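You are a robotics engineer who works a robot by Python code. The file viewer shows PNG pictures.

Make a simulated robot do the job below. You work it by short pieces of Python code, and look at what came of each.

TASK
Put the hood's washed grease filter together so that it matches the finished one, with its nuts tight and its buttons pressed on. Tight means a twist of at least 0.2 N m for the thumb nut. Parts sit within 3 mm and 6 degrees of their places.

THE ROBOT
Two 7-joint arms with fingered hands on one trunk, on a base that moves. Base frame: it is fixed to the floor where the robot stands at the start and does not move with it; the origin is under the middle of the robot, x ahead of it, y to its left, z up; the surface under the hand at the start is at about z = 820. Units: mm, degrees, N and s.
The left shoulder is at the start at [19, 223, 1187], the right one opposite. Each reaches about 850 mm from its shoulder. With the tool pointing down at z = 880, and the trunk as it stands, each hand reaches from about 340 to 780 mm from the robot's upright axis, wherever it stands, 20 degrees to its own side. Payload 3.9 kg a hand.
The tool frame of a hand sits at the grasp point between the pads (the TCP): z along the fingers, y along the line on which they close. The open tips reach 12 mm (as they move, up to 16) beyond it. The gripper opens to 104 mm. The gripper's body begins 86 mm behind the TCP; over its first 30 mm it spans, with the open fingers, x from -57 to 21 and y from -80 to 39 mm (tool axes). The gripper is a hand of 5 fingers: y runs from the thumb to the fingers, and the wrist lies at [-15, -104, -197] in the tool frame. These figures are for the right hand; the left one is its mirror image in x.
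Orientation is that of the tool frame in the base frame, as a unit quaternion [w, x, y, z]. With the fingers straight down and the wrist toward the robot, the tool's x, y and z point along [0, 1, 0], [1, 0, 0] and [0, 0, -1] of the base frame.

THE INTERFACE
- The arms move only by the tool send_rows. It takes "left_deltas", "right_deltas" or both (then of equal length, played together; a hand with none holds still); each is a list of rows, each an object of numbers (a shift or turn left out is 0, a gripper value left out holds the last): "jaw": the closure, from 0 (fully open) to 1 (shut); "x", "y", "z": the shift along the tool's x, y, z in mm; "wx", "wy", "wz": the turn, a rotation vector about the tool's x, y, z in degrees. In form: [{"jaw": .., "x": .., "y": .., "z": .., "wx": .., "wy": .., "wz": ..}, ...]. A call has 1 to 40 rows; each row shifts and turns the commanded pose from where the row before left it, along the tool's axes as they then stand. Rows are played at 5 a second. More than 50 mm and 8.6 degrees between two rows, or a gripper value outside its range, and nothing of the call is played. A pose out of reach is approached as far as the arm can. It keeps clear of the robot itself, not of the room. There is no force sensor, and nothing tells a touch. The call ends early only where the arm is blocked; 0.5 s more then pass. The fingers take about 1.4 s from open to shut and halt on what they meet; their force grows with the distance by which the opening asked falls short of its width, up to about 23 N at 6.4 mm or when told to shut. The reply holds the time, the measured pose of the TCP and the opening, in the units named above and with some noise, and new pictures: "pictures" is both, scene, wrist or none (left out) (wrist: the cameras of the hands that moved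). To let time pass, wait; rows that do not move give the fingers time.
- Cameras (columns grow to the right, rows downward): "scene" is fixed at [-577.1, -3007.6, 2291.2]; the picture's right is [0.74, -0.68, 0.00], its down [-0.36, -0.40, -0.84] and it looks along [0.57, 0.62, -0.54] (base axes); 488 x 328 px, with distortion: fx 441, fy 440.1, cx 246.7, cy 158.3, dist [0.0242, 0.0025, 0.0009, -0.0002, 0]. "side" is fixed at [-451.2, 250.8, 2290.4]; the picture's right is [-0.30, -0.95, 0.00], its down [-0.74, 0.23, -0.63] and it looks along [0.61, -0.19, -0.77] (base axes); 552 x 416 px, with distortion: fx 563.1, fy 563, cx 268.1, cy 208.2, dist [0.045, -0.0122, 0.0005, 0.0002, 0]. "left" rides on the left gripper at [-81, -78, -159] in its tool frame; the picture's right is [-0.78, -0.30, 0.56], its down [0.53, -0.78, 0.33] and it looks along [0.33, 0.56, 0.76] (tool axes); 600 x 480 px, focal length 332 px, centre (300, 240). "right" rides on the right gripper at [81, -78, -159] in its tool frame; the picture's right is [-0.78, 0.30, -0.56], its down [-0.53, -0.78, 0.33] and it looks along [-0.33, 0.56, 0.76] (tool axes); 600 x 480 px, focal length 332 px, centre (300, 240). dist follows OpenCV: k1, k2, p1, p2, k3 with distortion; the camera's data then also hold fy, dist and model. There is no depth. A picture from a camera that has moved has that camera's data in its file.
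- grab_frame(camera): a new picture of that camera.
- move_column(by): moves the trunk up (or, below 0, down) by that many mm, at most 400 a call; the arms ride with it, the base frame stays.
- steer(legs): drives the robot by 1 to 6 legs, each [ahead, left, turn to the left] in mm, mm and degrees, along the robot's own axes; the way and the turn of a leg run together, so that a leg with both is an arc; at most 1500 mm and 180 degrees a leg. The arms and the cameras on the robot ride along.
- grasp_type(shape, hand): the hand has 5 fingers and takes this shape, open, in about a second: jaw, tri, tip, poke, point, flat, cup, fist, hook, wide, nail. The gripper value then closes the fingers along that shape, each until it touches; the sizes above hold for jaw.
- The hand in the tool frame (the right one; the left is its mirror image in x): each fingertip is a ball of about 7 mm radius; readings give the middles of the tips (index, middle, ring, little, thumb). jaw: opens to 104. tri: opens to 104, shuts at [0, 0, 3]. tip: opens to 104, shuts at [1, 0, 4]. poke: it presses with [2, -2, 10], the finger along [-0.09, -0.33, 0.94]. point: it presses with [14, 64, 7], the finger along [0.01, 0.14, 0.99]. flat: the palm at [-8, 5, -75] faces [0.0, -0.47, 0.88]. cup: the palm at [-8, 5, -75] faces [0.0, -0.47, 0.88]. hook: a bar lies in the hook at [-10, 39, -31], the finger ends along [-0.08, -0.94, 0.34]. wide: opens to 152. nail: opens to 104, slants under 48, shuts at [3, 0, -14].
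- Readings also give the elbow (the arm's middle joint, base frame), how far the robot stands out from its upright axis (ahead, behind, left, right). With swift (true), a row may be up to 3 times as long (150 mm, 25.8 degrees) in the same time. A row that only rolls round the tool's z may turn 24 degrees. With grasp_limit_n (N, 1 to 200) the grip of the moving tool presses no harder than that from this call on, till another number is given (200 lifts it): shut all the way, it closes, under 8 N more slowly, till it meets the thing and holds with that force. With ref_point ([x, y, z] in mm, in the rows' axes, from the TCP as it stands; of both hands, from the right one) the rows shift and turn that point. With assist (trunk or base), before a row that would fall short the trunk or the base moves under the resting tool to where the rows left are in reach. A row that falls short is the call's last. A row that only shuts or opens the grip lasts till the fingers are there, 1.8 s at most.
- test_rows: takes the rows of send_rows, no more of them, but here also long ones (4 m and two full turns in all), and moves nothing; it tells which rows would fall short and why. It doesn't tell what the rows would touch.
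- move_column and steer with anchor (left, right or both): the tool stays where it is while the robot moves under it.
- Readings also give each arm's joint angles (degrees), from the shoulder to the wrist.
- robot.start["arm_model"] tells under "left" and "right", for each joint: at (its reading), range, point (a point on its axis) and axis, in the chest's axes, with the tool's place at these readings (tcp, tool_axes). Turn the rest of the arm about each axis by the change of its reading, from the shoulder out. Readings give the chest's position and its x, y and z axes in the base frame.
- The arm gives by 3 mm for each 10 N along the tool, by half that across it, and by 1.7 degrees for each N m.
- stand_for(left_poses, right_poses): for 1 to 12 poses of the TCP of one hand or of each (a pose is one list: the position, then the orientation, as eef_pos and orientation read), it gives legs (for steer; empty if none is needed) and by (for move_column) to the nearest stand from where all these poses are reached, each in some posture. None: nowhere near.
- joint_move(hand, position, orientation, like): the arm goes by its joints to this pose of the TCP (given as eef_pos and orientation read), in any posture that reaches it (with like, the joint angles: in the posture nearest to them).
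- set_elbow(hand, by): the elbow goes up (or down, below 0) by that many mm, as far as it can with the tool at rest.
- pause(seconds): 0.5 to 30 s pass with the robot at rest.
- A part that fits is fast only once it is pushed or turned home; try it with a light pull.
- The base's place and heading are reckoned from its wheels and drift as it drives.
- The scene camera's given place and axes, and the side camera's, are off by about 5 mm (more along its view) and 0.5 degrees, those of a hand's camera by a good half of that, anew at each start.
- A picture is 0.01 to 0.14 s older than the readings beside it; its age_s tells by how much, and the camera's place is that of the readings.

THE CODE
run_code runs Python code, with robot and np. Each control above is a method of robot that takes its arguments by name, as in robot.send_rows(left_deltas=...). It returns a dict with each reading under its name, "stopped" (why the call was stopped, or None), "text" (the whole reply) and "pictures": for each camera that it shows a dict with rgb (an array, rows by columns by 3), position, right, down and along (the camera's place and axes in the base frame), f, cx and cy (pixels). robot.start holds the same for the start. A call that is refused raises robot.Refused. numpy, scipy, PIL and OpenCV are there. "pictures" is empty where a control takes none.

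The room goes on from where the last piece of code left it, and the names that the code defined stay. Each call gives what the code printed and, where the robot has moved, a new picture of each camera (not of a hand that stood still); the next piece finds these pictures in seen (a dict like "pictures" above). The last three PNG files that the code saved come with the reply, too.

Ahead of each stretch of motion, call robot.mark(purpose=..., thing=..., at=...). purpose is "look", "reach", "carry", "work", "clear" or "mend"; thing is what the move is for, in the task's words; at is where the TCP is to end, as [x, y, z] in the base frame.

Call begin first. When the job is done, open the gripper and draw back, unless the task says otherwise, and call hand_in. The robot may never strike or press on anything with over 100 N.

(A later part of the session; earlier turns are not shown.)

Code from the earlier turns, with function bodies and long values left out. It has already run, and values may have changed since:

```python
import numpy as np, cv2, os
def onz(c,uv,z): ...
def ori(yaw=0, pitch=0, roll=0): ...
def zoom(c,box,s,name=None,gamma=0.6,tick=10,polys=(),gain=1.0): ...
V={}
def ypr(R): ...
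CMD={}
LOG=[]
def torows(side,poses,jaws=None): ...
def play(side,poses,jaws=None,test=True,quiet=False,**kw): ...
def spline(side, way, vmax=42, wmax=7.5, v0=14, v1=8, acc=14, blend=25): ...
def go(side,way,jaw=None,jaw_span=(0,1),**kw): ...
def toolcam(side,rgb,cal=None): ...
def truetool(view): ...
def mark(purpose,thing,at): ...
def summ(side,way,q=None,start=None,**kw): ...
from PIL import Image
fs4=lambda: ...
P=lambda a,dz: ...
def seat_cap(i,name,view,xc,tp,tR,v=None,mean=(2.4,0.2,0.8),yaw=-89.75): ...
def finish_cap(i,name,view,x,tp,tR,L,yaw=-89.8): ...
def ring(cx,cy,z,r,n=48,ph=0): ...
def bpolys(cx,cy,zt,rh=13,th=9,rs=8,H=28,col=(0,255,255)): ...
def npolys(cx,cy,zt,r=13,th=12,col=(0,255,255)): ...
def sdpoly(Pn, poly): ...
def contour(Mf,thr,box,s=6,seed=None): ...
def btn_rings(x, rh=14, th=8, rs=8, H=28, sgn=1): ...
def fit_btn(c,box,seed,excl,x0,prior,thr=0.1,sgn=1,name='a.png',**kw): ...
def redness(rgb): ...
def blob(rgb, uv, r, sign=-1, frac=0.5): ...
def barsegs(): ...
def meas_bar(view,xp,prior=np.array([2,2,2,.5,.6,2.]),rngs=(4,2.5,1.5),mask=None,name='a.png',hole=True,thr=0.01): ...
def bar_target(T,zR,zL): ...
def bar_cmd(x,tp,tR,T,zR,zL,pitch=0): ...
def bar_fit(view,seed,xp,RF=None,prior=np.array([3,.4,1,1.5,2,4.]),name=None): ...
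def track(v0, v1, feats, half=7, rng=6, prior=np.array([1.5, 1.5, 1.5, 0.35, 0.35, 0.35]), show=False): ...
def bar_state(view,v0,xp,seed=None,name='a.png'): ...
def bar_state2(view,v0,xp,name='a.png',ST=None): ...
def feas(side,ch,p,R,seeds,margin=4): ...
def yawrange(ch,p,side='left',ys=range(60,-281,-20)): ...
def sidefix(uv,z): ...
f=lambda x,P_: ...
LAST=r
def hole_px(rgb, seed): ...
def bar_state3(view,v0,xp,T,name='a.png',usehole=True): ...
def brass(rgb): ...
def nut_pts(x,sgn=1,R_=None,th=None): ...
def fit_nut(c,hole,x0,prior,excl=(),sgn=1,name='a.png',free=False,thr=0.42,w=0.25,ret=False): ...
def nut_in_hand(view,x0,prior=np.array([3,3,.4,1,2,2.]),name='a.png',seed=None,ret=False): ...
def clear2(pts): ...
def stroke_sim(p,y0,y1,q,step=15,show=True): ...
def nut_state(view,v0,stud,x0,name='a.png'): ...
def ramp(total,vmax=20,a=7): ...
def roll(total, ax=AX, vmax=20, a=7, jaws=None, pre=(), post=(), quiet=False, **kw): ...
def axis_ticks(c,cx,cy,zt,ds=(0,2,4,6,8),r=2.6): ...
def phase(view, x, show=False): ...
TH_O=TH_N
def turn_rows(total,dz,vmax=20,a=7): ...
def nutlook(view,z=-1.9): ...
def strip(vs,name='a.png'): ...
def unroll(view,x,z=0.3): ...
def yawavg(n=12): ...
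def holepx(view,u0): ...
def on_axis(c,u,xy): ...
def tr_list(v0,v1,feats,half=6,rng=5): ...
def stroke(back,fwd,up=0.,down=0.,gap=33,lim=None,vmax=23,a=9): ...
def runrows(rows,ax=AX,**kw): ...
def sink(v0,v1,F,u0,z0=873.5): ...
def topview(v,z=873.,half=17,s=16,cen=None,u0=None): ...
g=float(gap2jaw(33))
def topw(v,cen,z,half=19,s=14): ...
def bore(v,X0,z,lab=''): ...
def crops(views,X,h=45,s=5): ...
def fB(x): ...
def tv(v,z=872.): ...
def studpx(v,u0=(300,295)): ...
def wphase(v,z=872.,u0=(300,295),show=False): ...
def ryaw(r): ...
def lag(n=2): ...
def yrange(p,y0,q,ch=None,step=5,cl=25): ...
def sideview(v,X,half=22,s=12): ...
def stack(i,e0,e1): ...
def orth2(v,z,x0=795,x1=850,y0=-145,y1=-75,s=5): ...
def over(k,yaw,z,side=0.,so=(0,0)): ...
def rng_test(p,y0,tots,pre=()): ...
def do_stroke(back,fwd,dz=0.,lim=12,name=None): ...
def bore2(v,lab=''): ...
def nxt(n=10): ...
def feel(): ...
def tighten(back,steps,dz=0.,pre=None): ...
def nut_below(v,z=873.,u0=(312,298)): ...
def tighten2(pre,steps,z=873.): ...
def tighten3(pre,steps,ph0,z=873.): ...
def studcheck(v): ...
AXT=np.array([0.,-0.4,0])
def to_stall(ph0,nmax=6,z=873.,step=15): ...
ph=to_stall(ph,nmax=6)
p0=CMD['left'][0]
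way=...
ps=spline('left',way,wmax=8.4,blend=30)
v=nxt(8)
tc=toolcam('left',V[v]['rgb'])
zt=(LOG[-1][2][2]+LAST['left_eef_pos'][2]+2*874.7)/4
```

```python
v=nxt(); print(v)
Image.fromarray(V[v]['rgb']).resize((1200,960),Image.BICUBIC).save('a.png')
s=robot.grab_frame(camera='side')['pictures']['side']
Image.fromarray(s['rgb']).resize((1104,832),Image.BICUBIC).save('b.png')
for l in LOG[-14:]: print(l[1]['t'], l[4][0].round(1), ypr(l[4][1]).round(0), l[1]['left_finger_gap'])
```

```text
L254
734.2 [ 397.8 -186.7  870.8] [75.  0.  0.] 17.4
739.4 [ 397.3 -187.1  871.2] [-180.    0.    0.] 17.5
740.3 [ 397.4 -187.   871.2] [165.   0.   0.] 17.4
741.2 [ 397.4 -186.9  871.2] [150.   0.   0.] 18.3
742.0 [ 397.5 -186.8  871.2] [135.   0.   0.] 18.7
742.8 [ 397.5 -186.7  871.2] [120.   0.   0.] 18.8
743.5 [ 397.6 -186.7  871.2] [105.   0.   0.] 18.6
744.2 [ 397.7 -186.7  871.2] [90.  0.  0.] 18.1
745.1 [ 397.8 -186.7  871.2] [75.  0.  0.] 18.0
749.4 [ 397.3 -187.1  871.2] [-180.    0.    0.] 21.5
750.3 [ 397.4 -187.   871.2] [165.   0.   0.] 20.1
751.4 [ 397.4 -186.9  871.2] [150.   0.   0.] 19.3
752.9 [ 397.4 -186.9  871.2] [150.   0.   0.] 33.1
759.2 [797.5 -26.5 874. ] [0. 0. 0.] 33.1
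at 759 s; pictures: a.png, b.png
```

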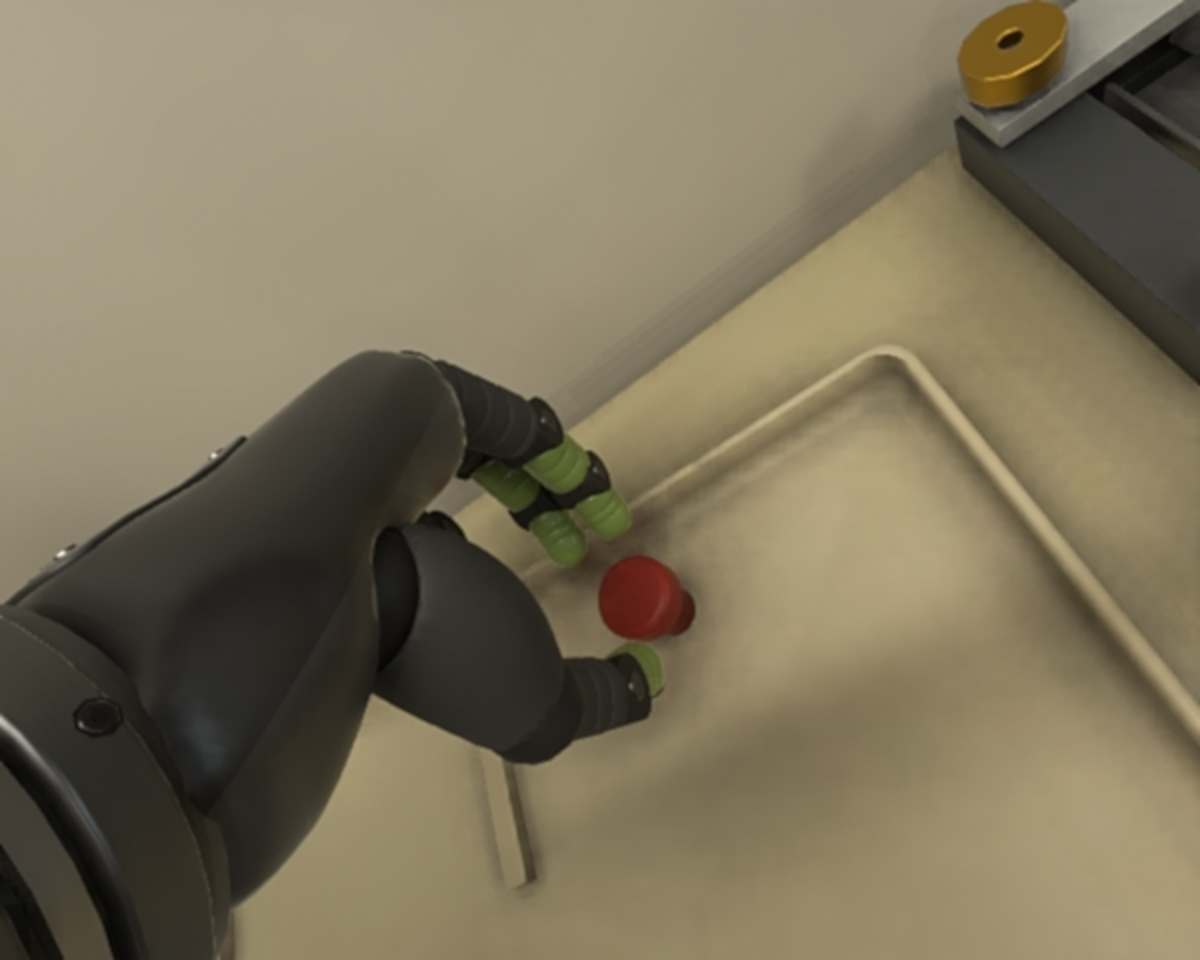

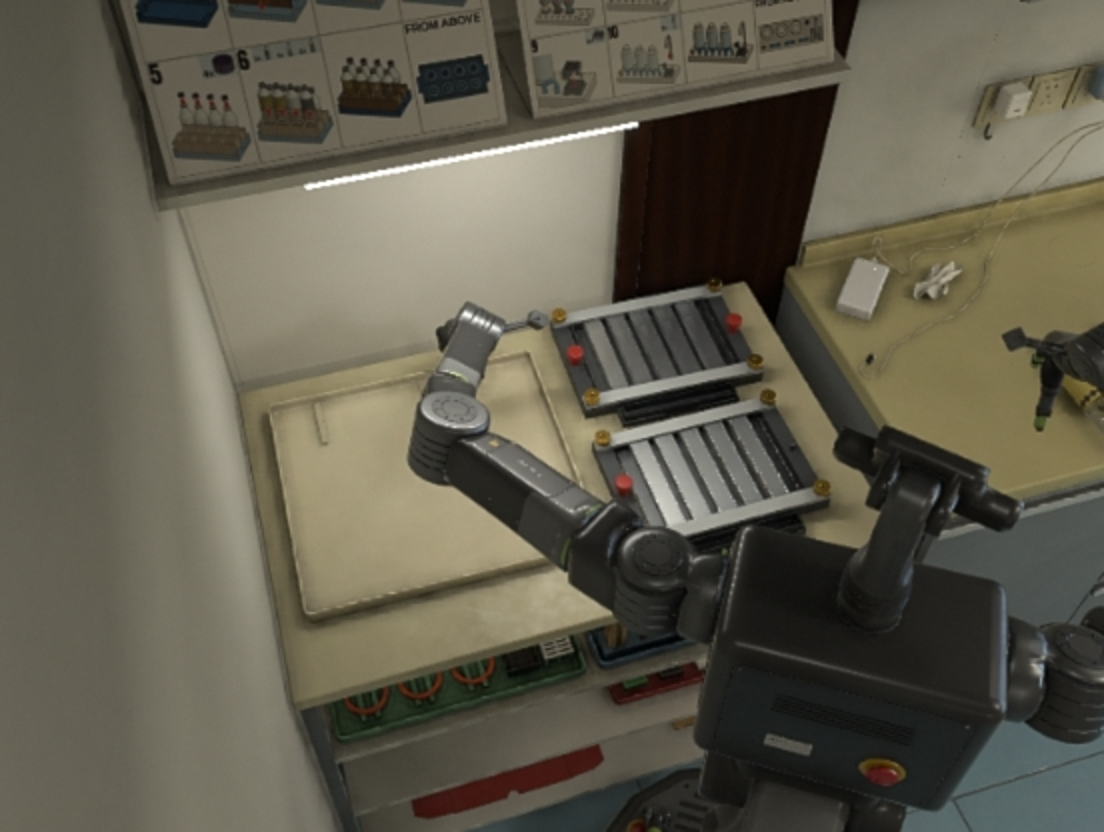

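```python
print(LAST['left_fingertips'], LAST['left_eef_pos'])
tc=toolcam('left',V['L254']['rgb'])
x,b=fit_btn(tc,(290,268,356,330),(320,298),[],np.array([3,3.8,18.6,0,0.]),np.array([4,4,0.05,.1,.1]),thr=0.2)
# earlier b1 sequence
for l in LOG:
    p=l[4][0]
    if l[0]=='left' and abs(ypr(l[4][1])[0])<45 and ((abs(p[0]-497)<15 and abs(p[1]+187)<15) or (p[0]>740 and p[2]<880 and l[1]['t']>300)): print(l[1]['t'],p.round(1),ypr(l[4][1]).round(0),l[1]['left_eef_pos'],l[1]['left_finger_gap'])
```

```text
[[-8.8, 22.9, 4.3], [9.4, 23.0, 4.3], [24.7, -7.0, -55.4], [35.9, -7.5, -61.6], [0.4, -24.8, 2.5]] [797.1, -25.8, 875.2]
button [3.11e+00 3.85e+00 1.86e+01 1.00e-02 0.00e+00] bottom [ 3.11  3.85 46.6 ] rms 0.4 mean -0.16
307.1 [804.3 154.  840.9] [-1. -2.  0.] [805.7, 153.8, 843.9] 19.7
309.0 [800.8 153.3 840.3] [-1. -2.  0.] [801.8, 154.0, 843.4] 26.9
309.7 [801.2 152.5 837.7] [-1. -2.  0.] [803.3, 153.1, 842.3] 26.9
310.9 [793.2 152.5 840.6] [-1. -2.  0.] [792.3, 153.3, 842.0] 27.3
311.9 [793.2 152.5 839.3] [-1. -2.  0.] [793.8, 153.0, 839.2] 19.3
324.5 [763.8 146.1 864. ] [-3. -1.  0.] [763.7, 147.2, 865.0] 36.8
327.3 [761.9 147.7 839.6] [-2. -1. -0.] [763.1, 149.2, 841.4] 19.9
328.8 [761.9 147.7 850.6] [-2. -1. -0.] [762.9, 150.2, 853.0] 17.8
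347.7 [750.  -67.1 862. ] [0. 0. 0.] [752.2, -66.8, 864.2] 35.0
350.5 [747.4 -63.2 840.3] [-0.  0.  0.] [749.3, -62.5, 839.9] 21.3
468.6 [798.5 -64.1 862. ] [0. 0. 0.] [799.5, -65.0, 863.8] 32.4
471.1 [792.6 -65.3 841. ] [0. 0. 0.] [795.0, -65.1, 841.4] 21.1
547.5 [ 763.8 -106.1  860. ] [0. 0. 0.] [764.0, -105.6, 860.5] 32.7
549.9 [ 765.3 -105.6  840.6] [0. 0. 0.] [768.0, -105.5, 840.3] 20.0
668.3 [796.8 -99.5 862. ] [0. 0. 0.] [798.0, -101.1, 862.5] 33.3
670.4 [771.4 -95.  851. ] [0. 0. 0.] [773.3, -96.4, 853.2] 34.0
671.7 [792.5 -96.7 857. ] [0. 0. 0.] [794.6, -97.7, 858.1] 33.3
674.3 [793.4 -95.1 840.3] [0. 0. 0.] [794.6, -95.8, 840.8] 19.8
759.2 [797.5 -26.5 874. ] [0. 0. 0.] [797.1, -25.8, 875.2] 33.1
at 759 s; pictures: a.png
```

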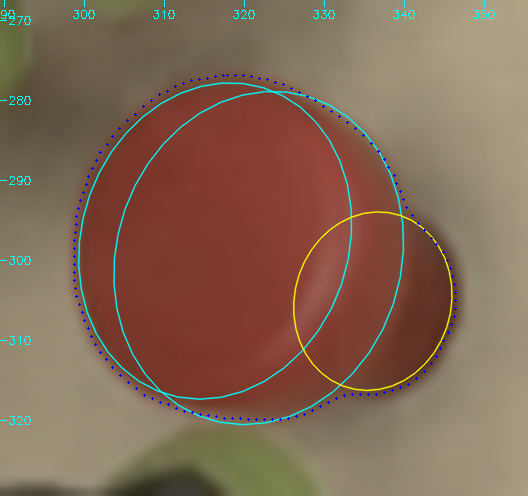

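```python
tgt=np.array([798.8,-25.7,853.5]); mark('reach','red button',tgt)
ps=[(np.array([798.4,-25.9,870.]),ori(0)),(np.array([798.8,-25.7,863.]),ori(0)),(np.array([798.8,-25.7,857.]),ori(0)),(tgt,ori(0)),(tgt,ori(0))]
r=play('left',ps,[None,None,None,None,1.0],grasp_limit_n=12)
v=nxt(); print(v)
tc=toolcam('left',V[v]['rgb'])
x,b=fit_btn(tc,(268,262,340,330),(300,293),[TH_O],np.array([3,0,-3,0,0.]),np.array([4,4,1.5,2,2]),thr=0.2)
```

```text
t 762.0 stop None | cmd [798.8 -25.7 853.5] [0. 0. 0.] | cam-tcp [799.1 -27.5 855.4] [-0.43 -0.01  0.09] | read [800.7, -25.8, 854.0] gap 17.1
   q [85.7, 65.9, -108.9, 58.6, 76.4, -35.8, 39.7] elbow [426.3, 88.7, 1164.7] chest z 1186.6 tips [[-9.3, 14.7, 4.0], [8.7, 16.1, 4.3], [24.3, -6.6, -62.9], [35.9, -7.1, -68.0], [-0.4, -19.2, 3.0]]
   !! left joints allow a turn about the tool's z of [10.0, -70.0]
L255
button [ 8.95  5.9   5.31  6.81 -8.33] bottom [ 4.9   2.59 32.81] rms 1.73 mean 0.43
at 762 s; pictures: scene, left, side, a.png
```

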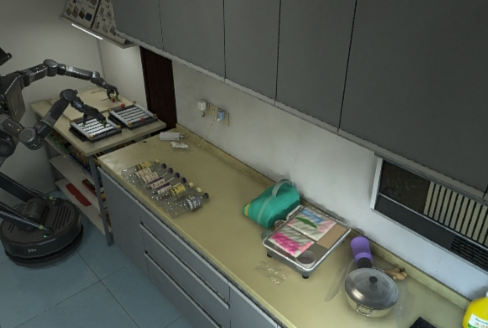

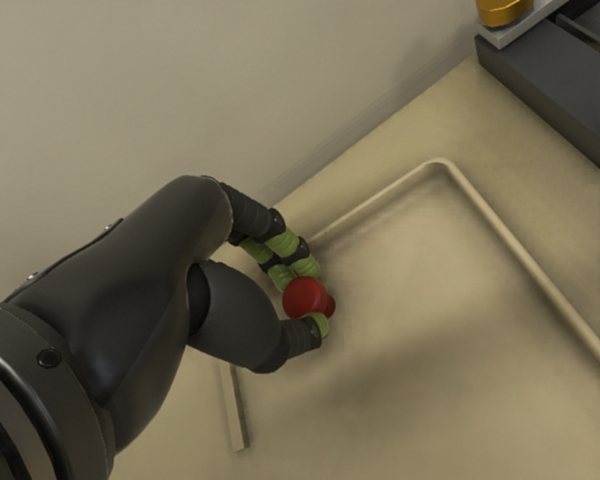

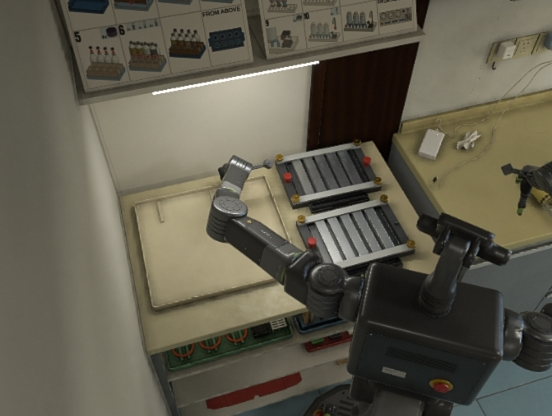

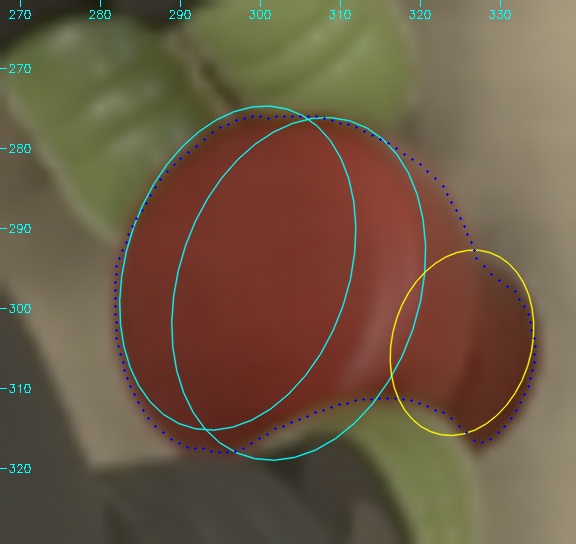

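```python
TH2=[(298,325),(300,314.5),(308,309.5),(318,309),(326,312),(327.5,318),(327,330),(298,330)]
x,b=fit_btn(tc,(268,262,340,330),(300,293),[TH2],np.array([3,0,-3,0,0.]),np.array([4,4,1.5,3,3]),thr=0.2)
for l in LOG:
    p=l[4][0]
    if l[0]=='left' and ((abs(p[0]-497)<12 and abs(p[1]+187)<12)): print(l[1]['t'],p.round(1),ypr(l[4][1]).round(0),l[1]['left_eef_pos'],l[1]['left_finger_gap'],[l[1]['left_fingertips'][i] for i in (0,1,4)])
```

```text
button [ 3.74 -0.01 -1.48  1.65  0.24] bottom [ 3.86 -0.82 26.51] rms 0.84 mean 0.16
245.0 [ 497.6 -189.4  898.4] [-45.   0.   0.] [496.4, -190.0, 896.6] 20.3 [[-8.8, 14.9, 2.5], [9.9, 16.0, 4.2], [0.5, -18.9, 3.0]]
246.6 [ 496.1 -187.6  883.9] [-45.   0.   0.] [495.7, -188.1, 883.5] 20.3 [[-8.8, 14.9, 2.5], [9.9, 16.0, 4.2], [0.5, -18.9, 3.0]]
248.2 [ 496.3 -187.6  869.4] [-45.   0.   0.] [495.3, -188.9, 870.9] 18.3 [[-7.2, 13.6, 3.8], [8.0, 15.9, 2.9], [0.8, -18.6, 2.1]]
249.2 [ 496.3 -187.6  863.9] [-45.   0.   0.] [495.5, -189.2, 870.6] 18.2 [[-7.2, 13.6, 3.8], [7.9, 17.0, 2.8], [0.8, -18.6, 2.1]]
250.1 [ 496.3 -187.6  877. ] [-45.   0.   0.] [496.7, -189.2, 872.7] 17.6 [[-8.0, 15.3, 4.0], [8.6, 16.0, 3.8], [-0.1, -17.8, 1.6]]
at 762 s; pictures: a.png
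```

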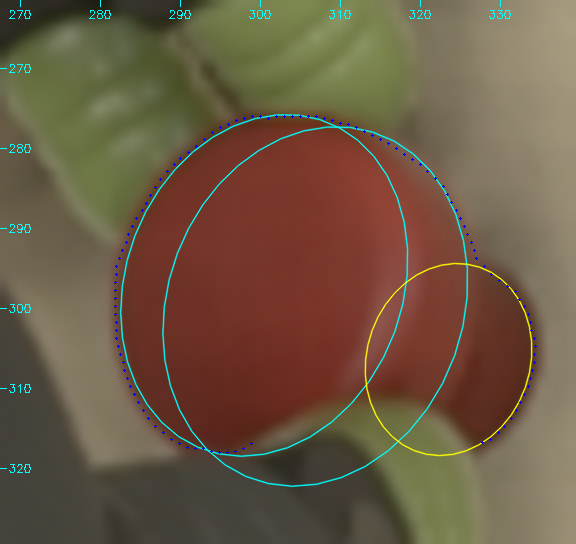

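```python
tgt=np.array([496.7,-480.0,904.]); mark('carry','red button',[496.7,-480,873])
r=go('left',[(np.array([798.8,-25.7,885.]),ori(0)),(np.array([770,-70,925.]),ori(0)),(np.array([520,-445,928.]),ori(0)),(tgt,ori(0))],wmax=8.4,blend=30)
v=nxt(); print(v)
tc=toolcam('left',V[v]['rgb'])
x,b=fit_btn(tc,(268,262,340,330),(300,293),[TH2],np.array([3,0,-2,0,0.]),np.array([4,4,1.5,3,3]),thr=0.2)
zoom(tc,(290,260,380,340),10,'b.png',gamma=0.5)
```

```text
t 766.6 stop None | cmd [ 496.7 -480.   904. ] [0. 0. 0.] | cam-tcp [ 495.2 -479.9  905.7] [-0.51 -0.01  0.17] | read [494.9, -479.7, 905.5] gap 17.1
   q [91.1, 18.5, -104.7, 92.0, 53.6, -87.9, 111.9] elbow [454.8, -175.9, 1180.3] chest z 1190.0 tips [[-8.3, 13.7, 3.9], [8.7, 16.1, 4.3], [25.3, -4.4, -66.3], [37.0, -5.3, -69.6], [-0.4, -19.2, 3.0]]
   !! left joints allow a turn about the tool's z of [190.0, -100.0]
L256
button [ 4.83  1.09  1.73  0.76 -1.2 ] bottom [ 4.25  0.72 29.72] rms 0.87 mean 0.17
at 767 s; pictures: scene, left, side, a.png, b.png
```

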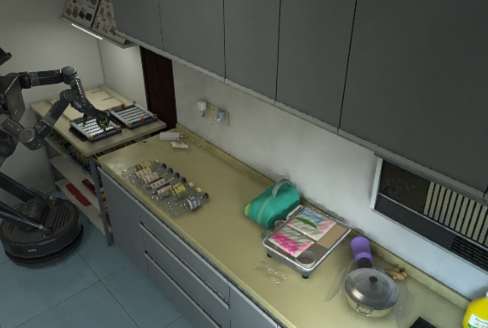

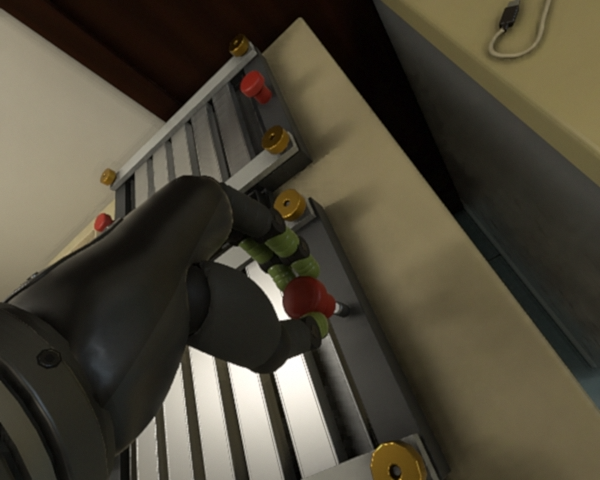

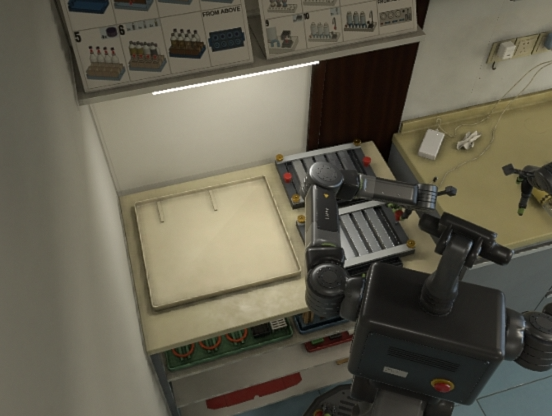

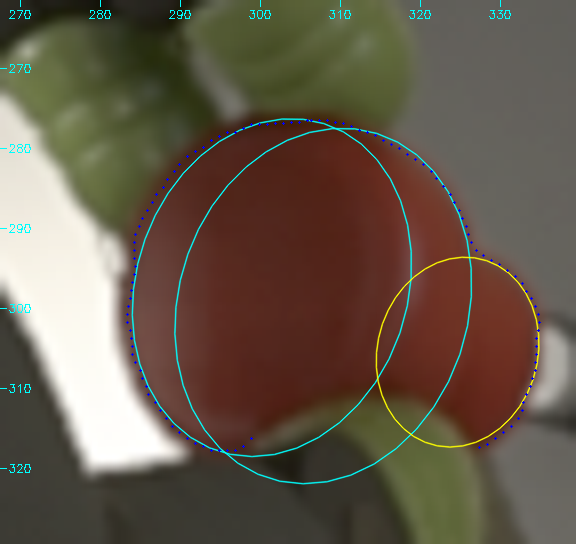

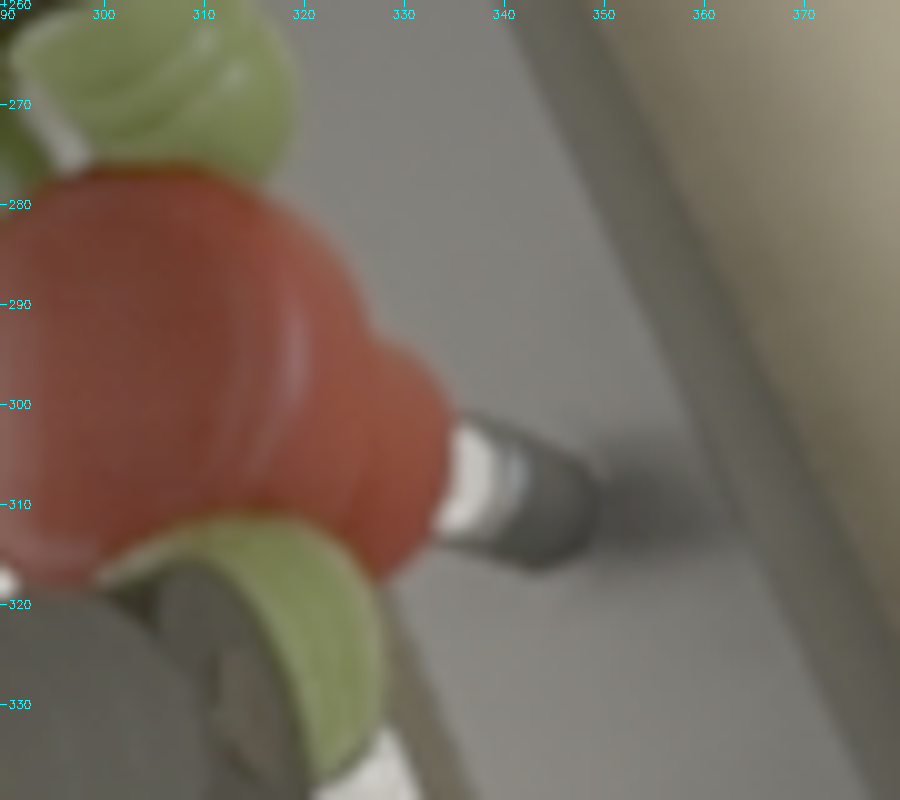

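```python
x,b=fit_btn(tc,(268,262,340,330),(300,293),[TH2],np.array([3.5,0,-2,0,0.]),np.array([4,4,.05,3,3]),thr=0.2)
zt=905.3
pb=onz(tc,np.array([343.3,310.6]),zt-849.4); print(pb)
pol=[(ring(pb[0],pb[1],zt-849.4,4.8,40),(0,255,255)),(ring(pb[0],pb[1],zt-862.4,4.8,40),(255,255,0)),(ring(pb[0],pb[1],zt-863.4,3.8,40),(255,0,255))]
zoom(tc,(315,290,365,330),18,'b.png',gamma=0.5,polys=pol)
tp,tR=truetool(v); print(tp, tp+tR@pb)
# the first button's hover views
for k in V:
    rd=V[k].get('rd')
    if rd and 244<rd['t']<247: print(k,rd['t'])
```

```text
button [ 2.83 -1.37 -1.99 -1.08 -0.22] bottom [ 2.73 -0.84 26.  ] rms 0.99 mean 0.5
[ 3.0265611   1.07984049 55.9       ]
[ 495.15808918 -479.9290015   905.65559595] [ 496.2806751  -476.74942758  849.7649327 ]
L84 245.0
L85 246.6
at 767 s; pictures: a.png, b.png
```

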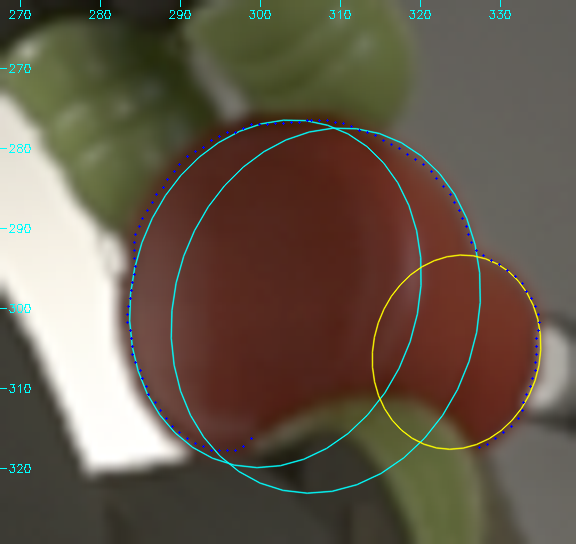

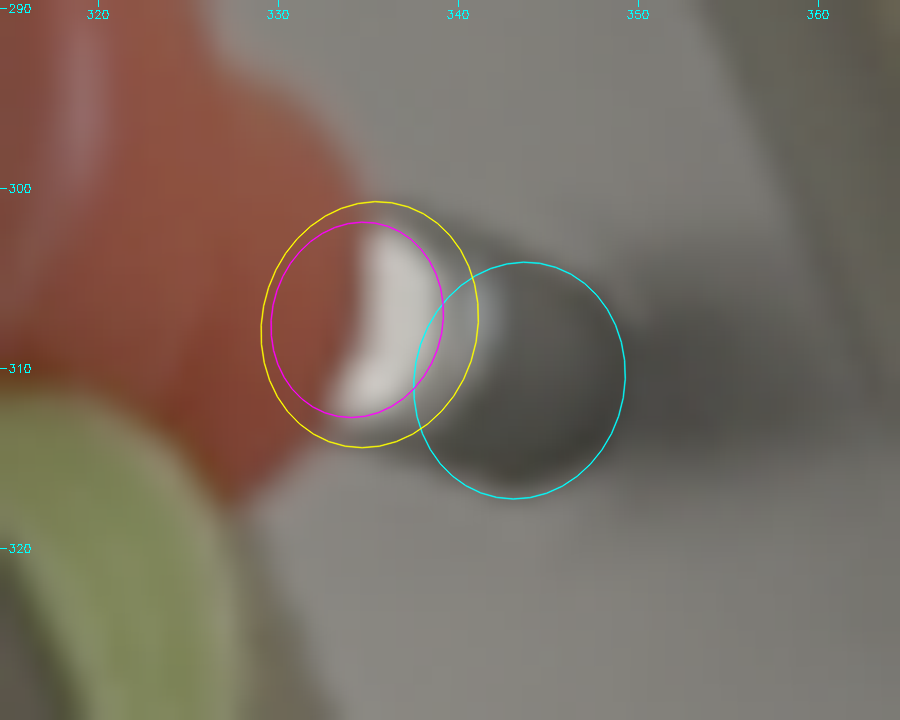

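```python
t84=toolcam('left',V['L84']['rgb']); t85=toolcam('left',V['L85']['rgb'])
Image.fromarray(np.hstack([zoom(t84,(275,270,365,330),8,gamma=0.5),zoom(t85,(275,270,365,330),8,gamma=0.5)])).save('a.png')
for k in ['L84','L85','L86']:
    tp_,tR_=truetool(k); print(k,tp_.round(1),ypr(tR_).round(2),V[k]['rd']['left_eef_pos'],V[k]['rd']['t'])
Image.fromarray(zoom(tc,(275,270,365,330),8,gamma=0.5)).save('b.png')
```

```text
L84 [ 497.3 -191.1  898.7] [-45.48   0.5   -0.39] [496.4, -190.0, 896.6] 245.0
L85 [ 496.6 -189.5  885.3] [-45.46   0.42  -0.41] [495.7, -188.1, 883.5] 246.6
L86 [ 496.  -190.3  873.7] [-45.52   0.13  -0.17] [495.3, -188.9, 870.9] 248.2
at 767 s; pictures: a.png, b.png
```

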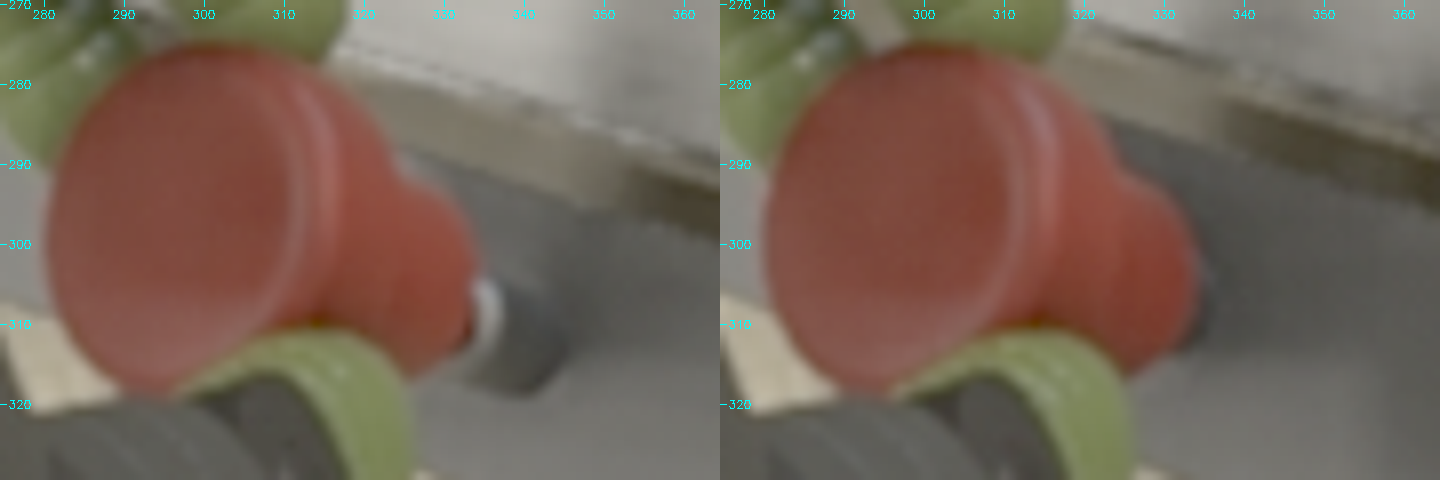

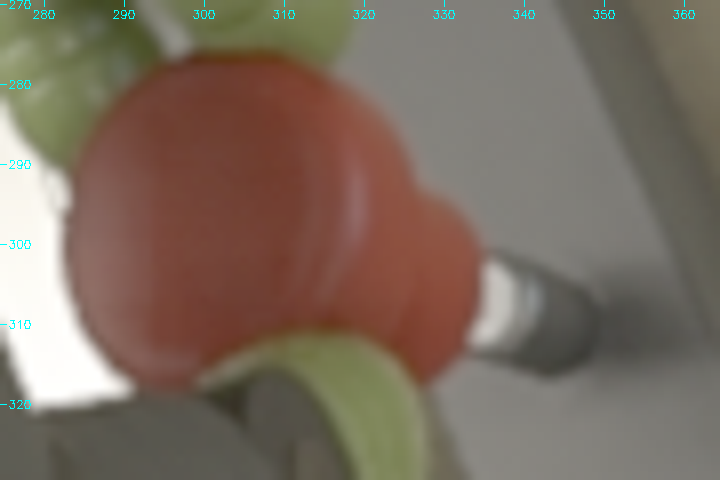

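```python
p84=onz(t84,np.array([339.4,313.0]),897.8-849.4); print(p84)
zoom(t84,(315,290,365,330),18,'a.png',gamma=0.5,polys=[(ring(p84[0],p84[1],p84[2],4.8,40),(0,255,255)),(ring(p84[0],p84[1],p84[2]-13,4.8,40),(255,255,0)),(ring(p84[0],p84[1],p84[2]-14,3.8,40),(255,0,255))])
print('aligned peg for b1 (tool):',p84[:2]-[0.7,-1.7])
print(onz(t84,np.array([322.5,304.5]),24.8),onz(tc,np.array([324.3,305.5]),26.))
```

```text
[ 3.64493976 -1.92757078 48.4       ]
aligned peg for b1 (tool): [ 2.94493976 -0.22757078]
[ 3.24236166 -0.16179203 24.8       ] [ 2.80713804 -0.89316929 26.        ]
at 767 s; pictures: a.png
```

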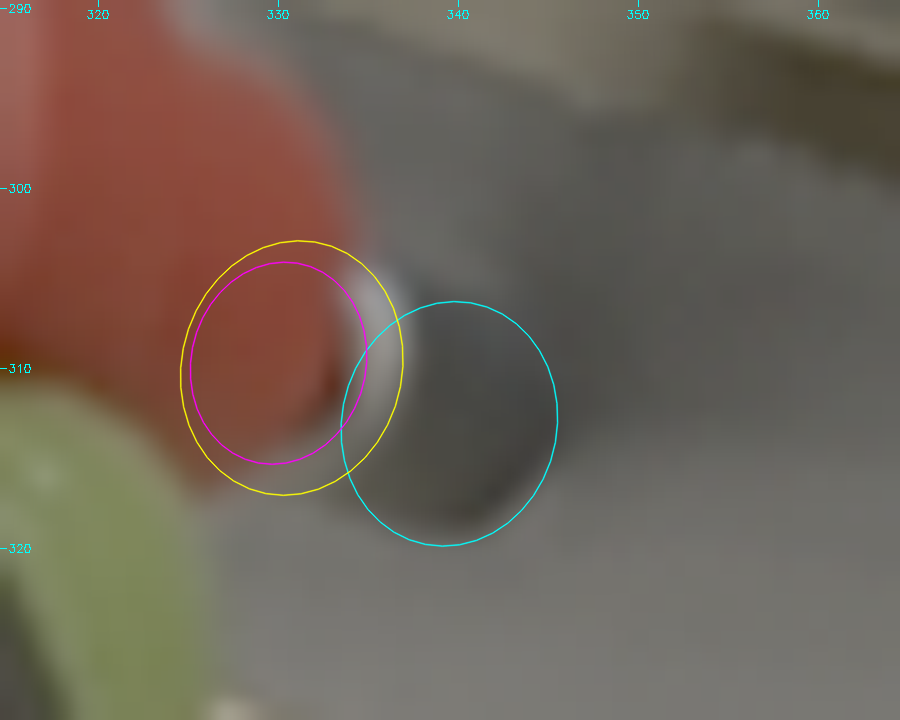

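```python
ps=[(np.array([498.3,-479.6,900.]),ori(0)),(np.array([498.9,-479.4,895.]),ori(0)),(np.array([498.9,-479.4,892.]),ori(0))]
r=play('left',ps)
v=nxt(); print(v); tc=toolcam('left',V[v]['rgb'])
zt=(truetool(v)[0][2]+r['left_eef_pos'][2])/2
pol=[(ring(2.3,-1.4,zt-849.4,4.8,40),(0,255,255)),(ring(2.3,-1.4,zt-862.4,4.8,40),(255,255,0))]
zoom(tc,(310,288,360,328),18,'a.png',gamma=0.5,polys=pol); print(zt)
```

```text
t 767.7 stop None | cmd [ 498.9 -479.4  892. ] [0. 0. 0.] | cam-tcp [ 496.2 -479.2  893.2] [-0.46 -0.08  0.29] | read [497.0, -477.0, 892.3] gap 17.1
   q [89.8, 18.4, -105.2, 91.1, 52.3, -86.9, 112.1] elbow [455.4, -174.2, 1173.2] chest z 1190.0 tips [[-8.3, 13.7, 3.9], [8.7, 16.1, 4.3], [25.3, -4.4, -66.3], [37.0, -5.3, -69.6], [-0.4, -19.2, 3.0]]
   !! left joints allow a turn about the tool's z of [80.0, -100.0]
L257
892.7580417014332
at 768 s; pictures: scene, left, side, a.png
```

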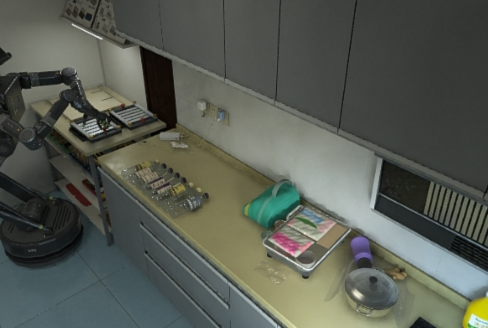

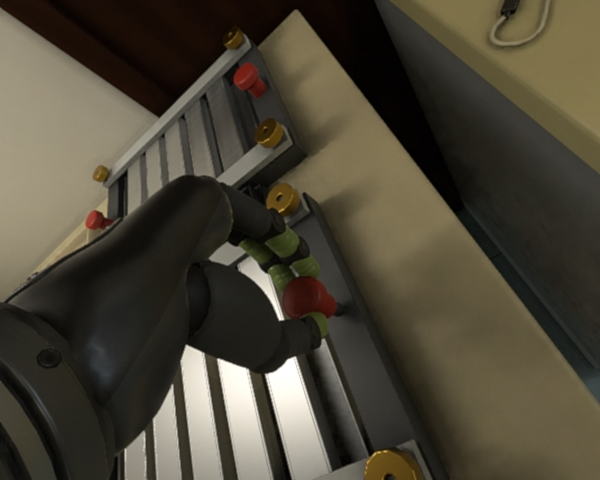

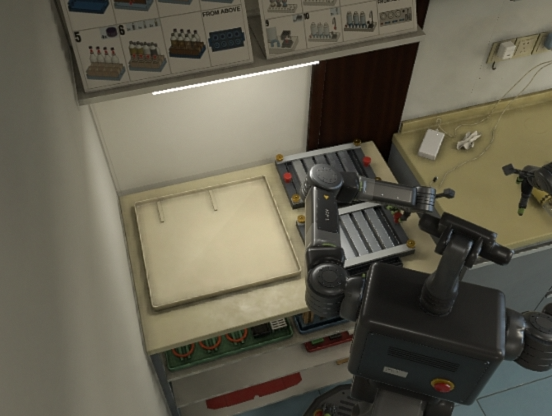

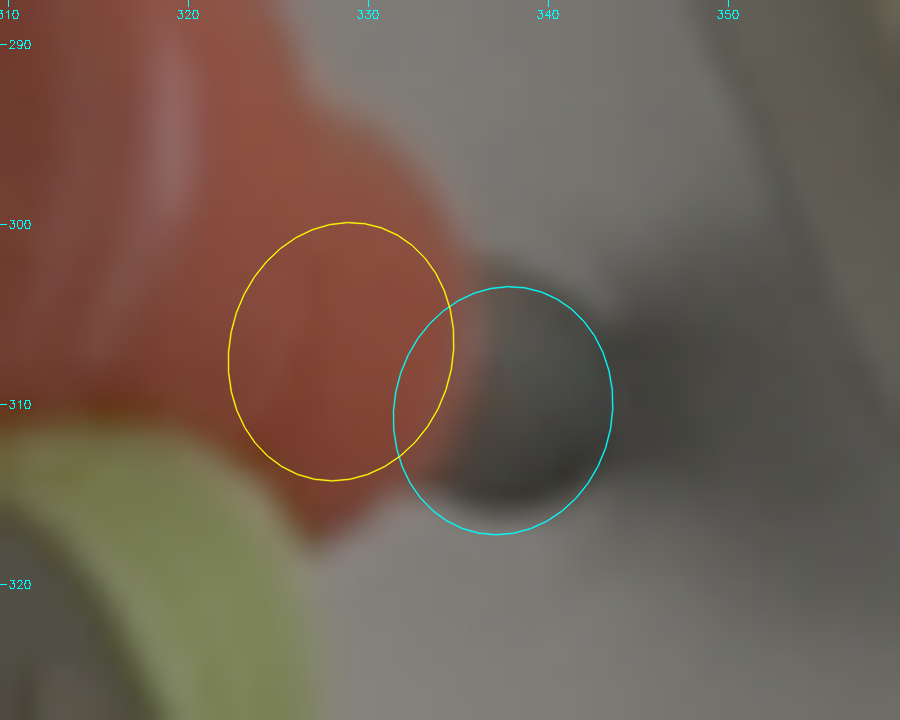

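```python
ps=[(np.array([499.5,-479.3,890.]),ori(0)),(np.array([499.5,-479.3,887.]),ori(0)),(np.array([499.5,-479.3,884.]),ori(0)),(np.array([499.3,-479.3,882.]),ori(0))]
r=play('left',ps)
v=nxt(); print(v); tc=toolcam('left',V[v]['rgb'])
zt=(truetool(v)[0][2]+r['left_eef_pos'][2])/2
pol=[(ring(2.3,-1.4,zt-849.4,4.8,40),(0,255,255))]
zoom(tc,(275,265,360,330),11,'b.png',gamma=0.5,polys=pol); print(zt)
x,b=fit_btn(tc,(268,262,340,330),(300,293),[TH2],np.array([3.5,0,-2,0,0.]),np.array([4,4,1,3,3]),thr=0.2)
```

```text
t 769.0 stop None | cmd [ 499.3 -479.3  882. ] [0. 0. 0.] | cam-tcp [ 497.2 -479.   882.9] [-0.49 -0.    0.27] | read [497.1, -478.2, 881.9] gap 17.9
   q [88.7, 18.2, -105.6, 90.3, 51.4, -86.1, 112.3] elbow [450.8, -176.7, 1167.4] chest z 1190.0 tips [[-8.3, 13.7, 3.9], [8.7, 16.1, 4.3], [25.3, -4.4, -66.3], [37.0, -5.3, -69.6], [-0.4, -19.2, 3.0]]
   !! left joints allow a turn about the tool's z of [80.0, -100.0]
L258
882.3911754334272
button [ 3.43 -0.87 -2.    1.12 -2.38] bottom [ 2.27 -1.42 25.97] rms 1.26 mean 0.16
at 769 s; pictures: scene, left, side, b.png, a.png
```

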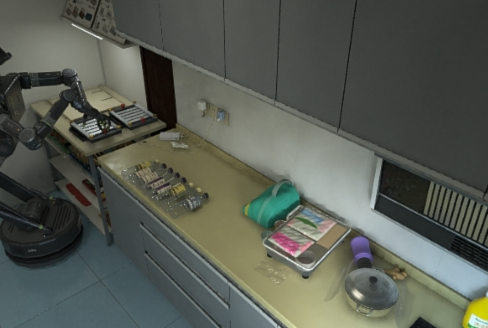

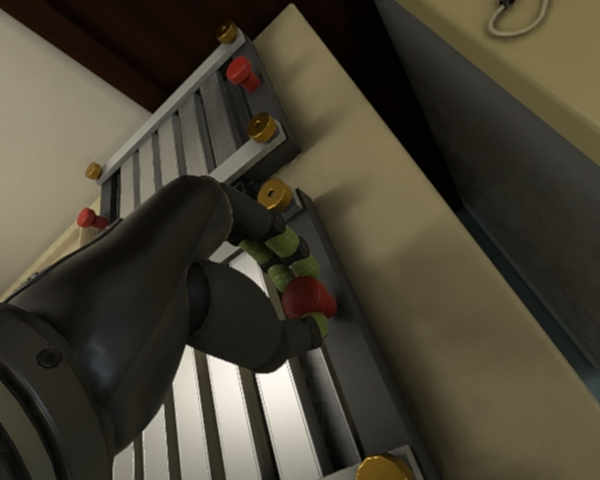

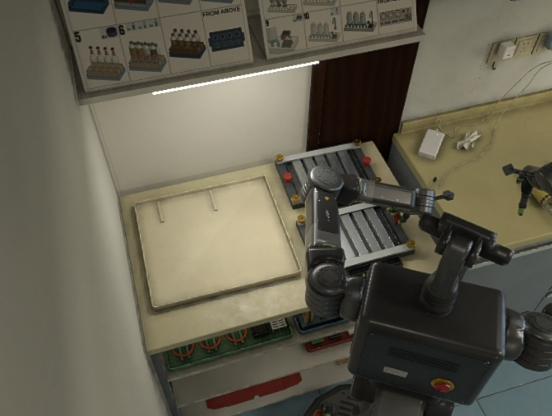

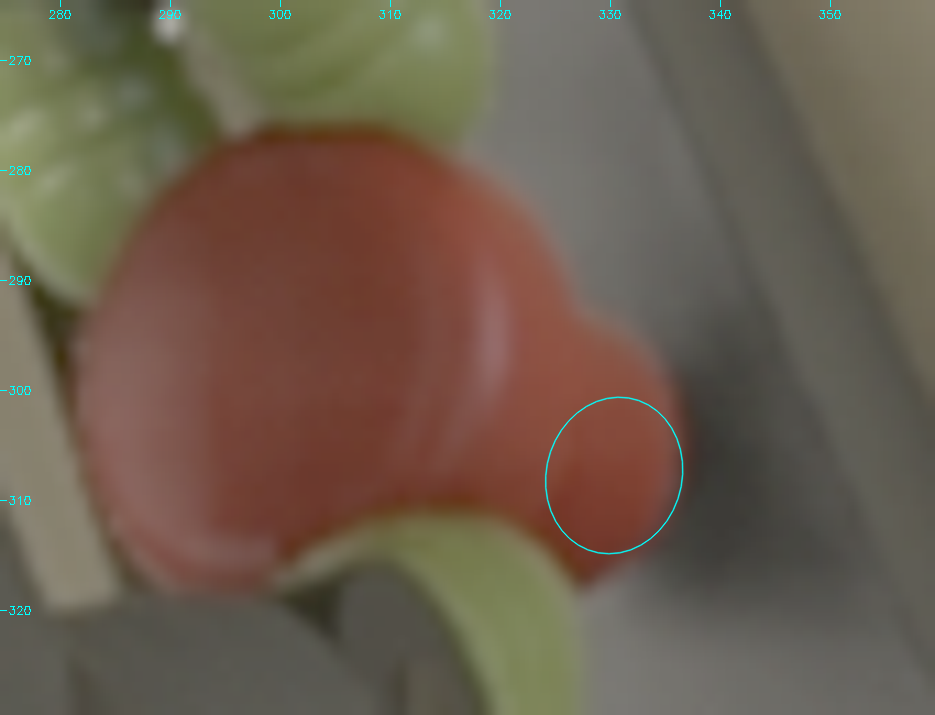

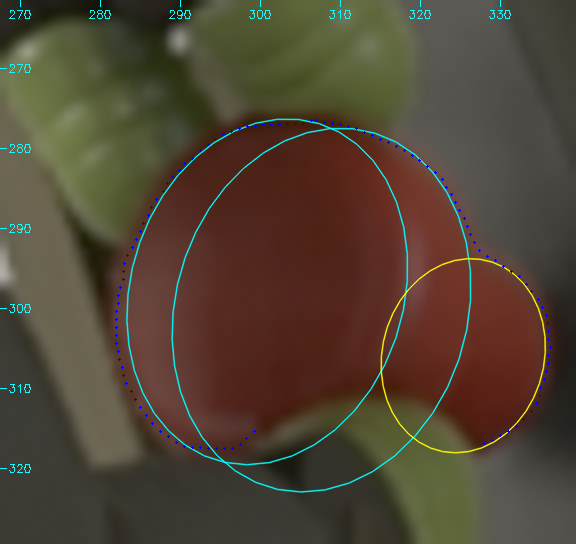

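```python
mark('work','red button',[499,-479.3,875])
ps=[(np.array([499.1,-479.3,z]),ori(0)) for z in (879.,876.,873.,870.,867.5,865.5,865.5)]
r=play('left',ps,[1.0]*7,grasp_limit_n=200)
v=nxt(); print(v); tc=toolcam('left',V[v]['rgb'])
zt=(truetool(v)[0][2]+r['left_eef_pos'][2])/2; print(zt)
zoom(tc,(275,265,360,330),11,'b.png',gamma=0.5)
x,b=fit_btn(tc,(268,262,340,330),(300,293),[TH2],np.array([3.5,0,zt-877.5,0,0.]),np.array([4,4,1,3,3]),thr=0.2)
```

```text
t 770.4 stop None | cmd [ 499.1 -479.3  865.5] [0. 0. 0.] | cam-tcp [ 497.3 -479.5  873.5] [-0.49 -0.22 -0.1 ] | read [497.8, -477.9, 872.0] gap 14.8
   q [87.4, 18.0, -105.8, 89.5, 50.0, -85.3, 112.6] elbow [452.0, -180.4, 1160.4] chest z 1188.6 tips [[-9.2, 13.2, 4.8], [9.3, 15.4, 3.7], [25.3, -4.4, -66.3], [37.0, -5.3, -69.6], [-0.4, -19.2, 3.0]]
   !! left joints allow a turn about the tool's z of [70.0, -100.0]
L259
872.7309217841267
button [ 2.4  -2.19 -3.69 -0.95 -0.97] bottom [ 1.93 -1.72 24.3 ] rms 1.71 mean 0.41
at 770 s; pictures: scene, left, side, b.png, a.png
```

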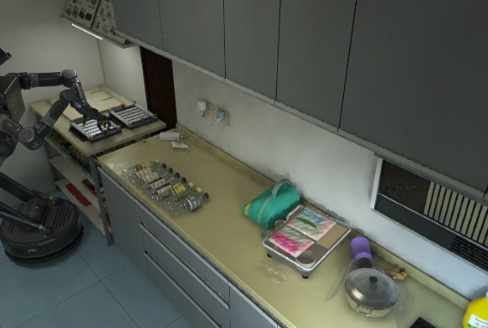

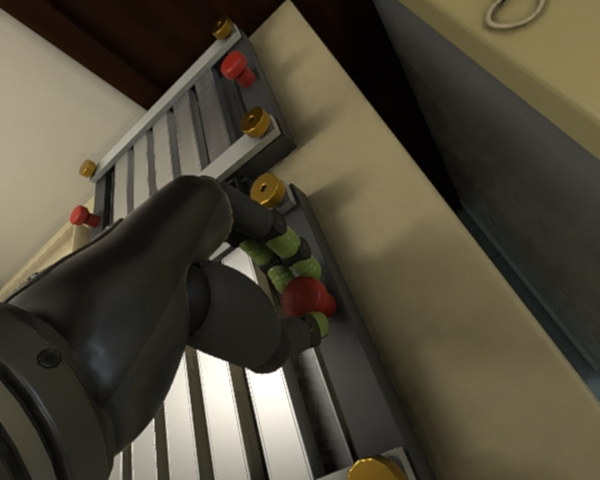

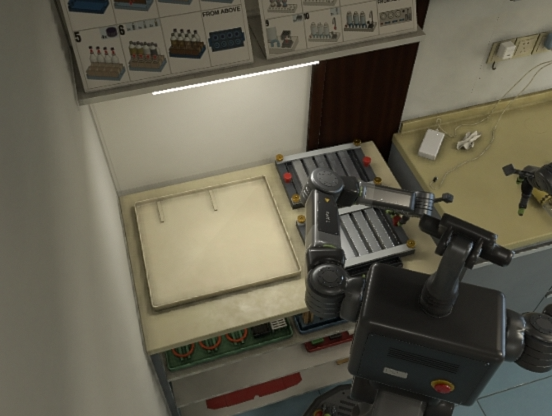

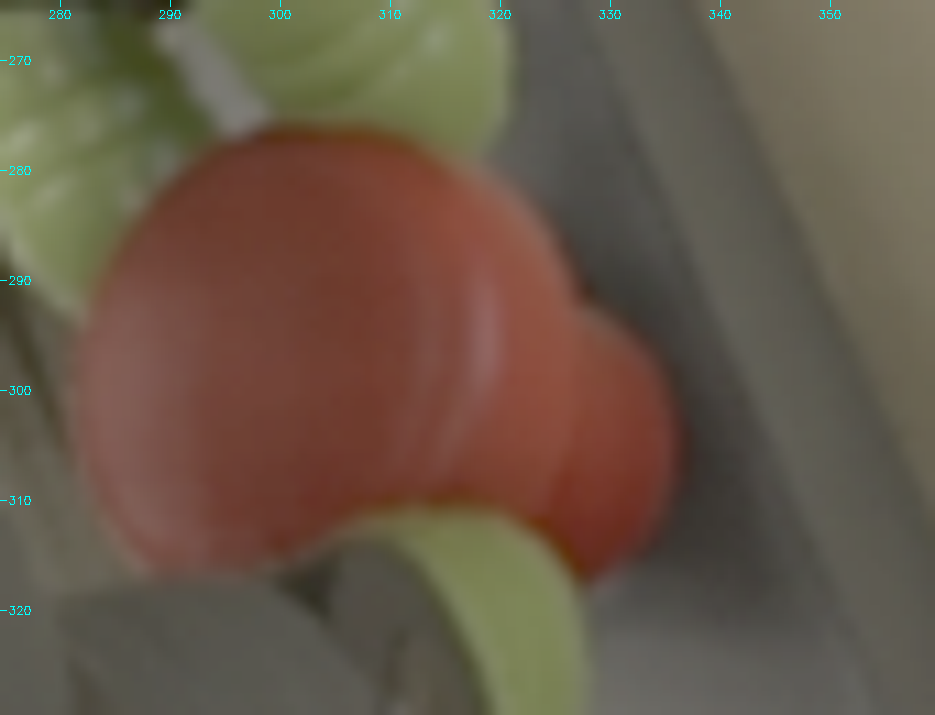

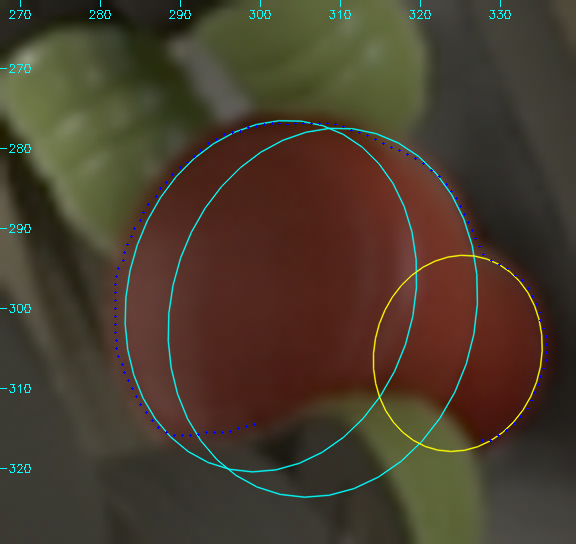

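```python
ps=[(np.array([499.1,-479.3,z]),ori(0)) for z in (863.3,863.3)]
r=play('left',ps)
ps=[(np.array([499.1,-479.3,z]),ori(0)) for z in (868.,873.,877.,878.5)]
r=play('left',ps)
v=nxt(); print(v); tc=toolcam('left',V[v]['rgb'])
zt=(truetool(v)[0][2]+r['left_eef_pos'][2])/2; print(zt)
zoom(tc,(275,265,360,330),11,'b.png',gamma=0.5)
```

```text
t 770.9 stop None | cmd [ 499.1 -479.3  863.3] [0. 0. 0.] | cam-tcp [ 497.5 -479.6  873.2] [-0.45 -0.25 -0.17] | read [498.0, -478.0, 871.8] gap 14.9
   q [87.3, 17.9, -105.8, 89.4, 49.9, -85.2, 112.6] elbow [452.0, -180.4, 1160.4] chest z 1188.5 tips [[-9.2, 13.2, 4.8], [9.3, 15.4, 3.7], [25.3, -4.4, -66.3], [37.0, -5.3, -69.6], [-0.4, -19.2, 3.0]]
   !! left joints allow a turn about the tool's z of [70.0, -100.0]
t 772.0 stop None | cmd [ 499.1 -479.3  878.5] [0. 0. 0.] | cam-tcp [ 497.3 -479.2  875.1] [-0.58  0.16  0.33] | read [497.6, -478.8, 873.9] gap 13.9
   q [89.0, 18.1, -106.5, 90.6, 51.5, -85.4, 112.9] elbow [454.3, -176.3, 1163.8] chest z 1187.2 tips [[-10.0, 13.8, 4.6], [9.3, 15.4, 3.7], [25.3, -4.4, -66.3], [37.0, -5.3, -69.6], [-0.9, -18.9, 3.3]]
   !! left joints allow a turn about the tool's z of [80.0, -100.0]
L260
874.5194293235484
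at 772 s; pictures: scene, side, b.png
```

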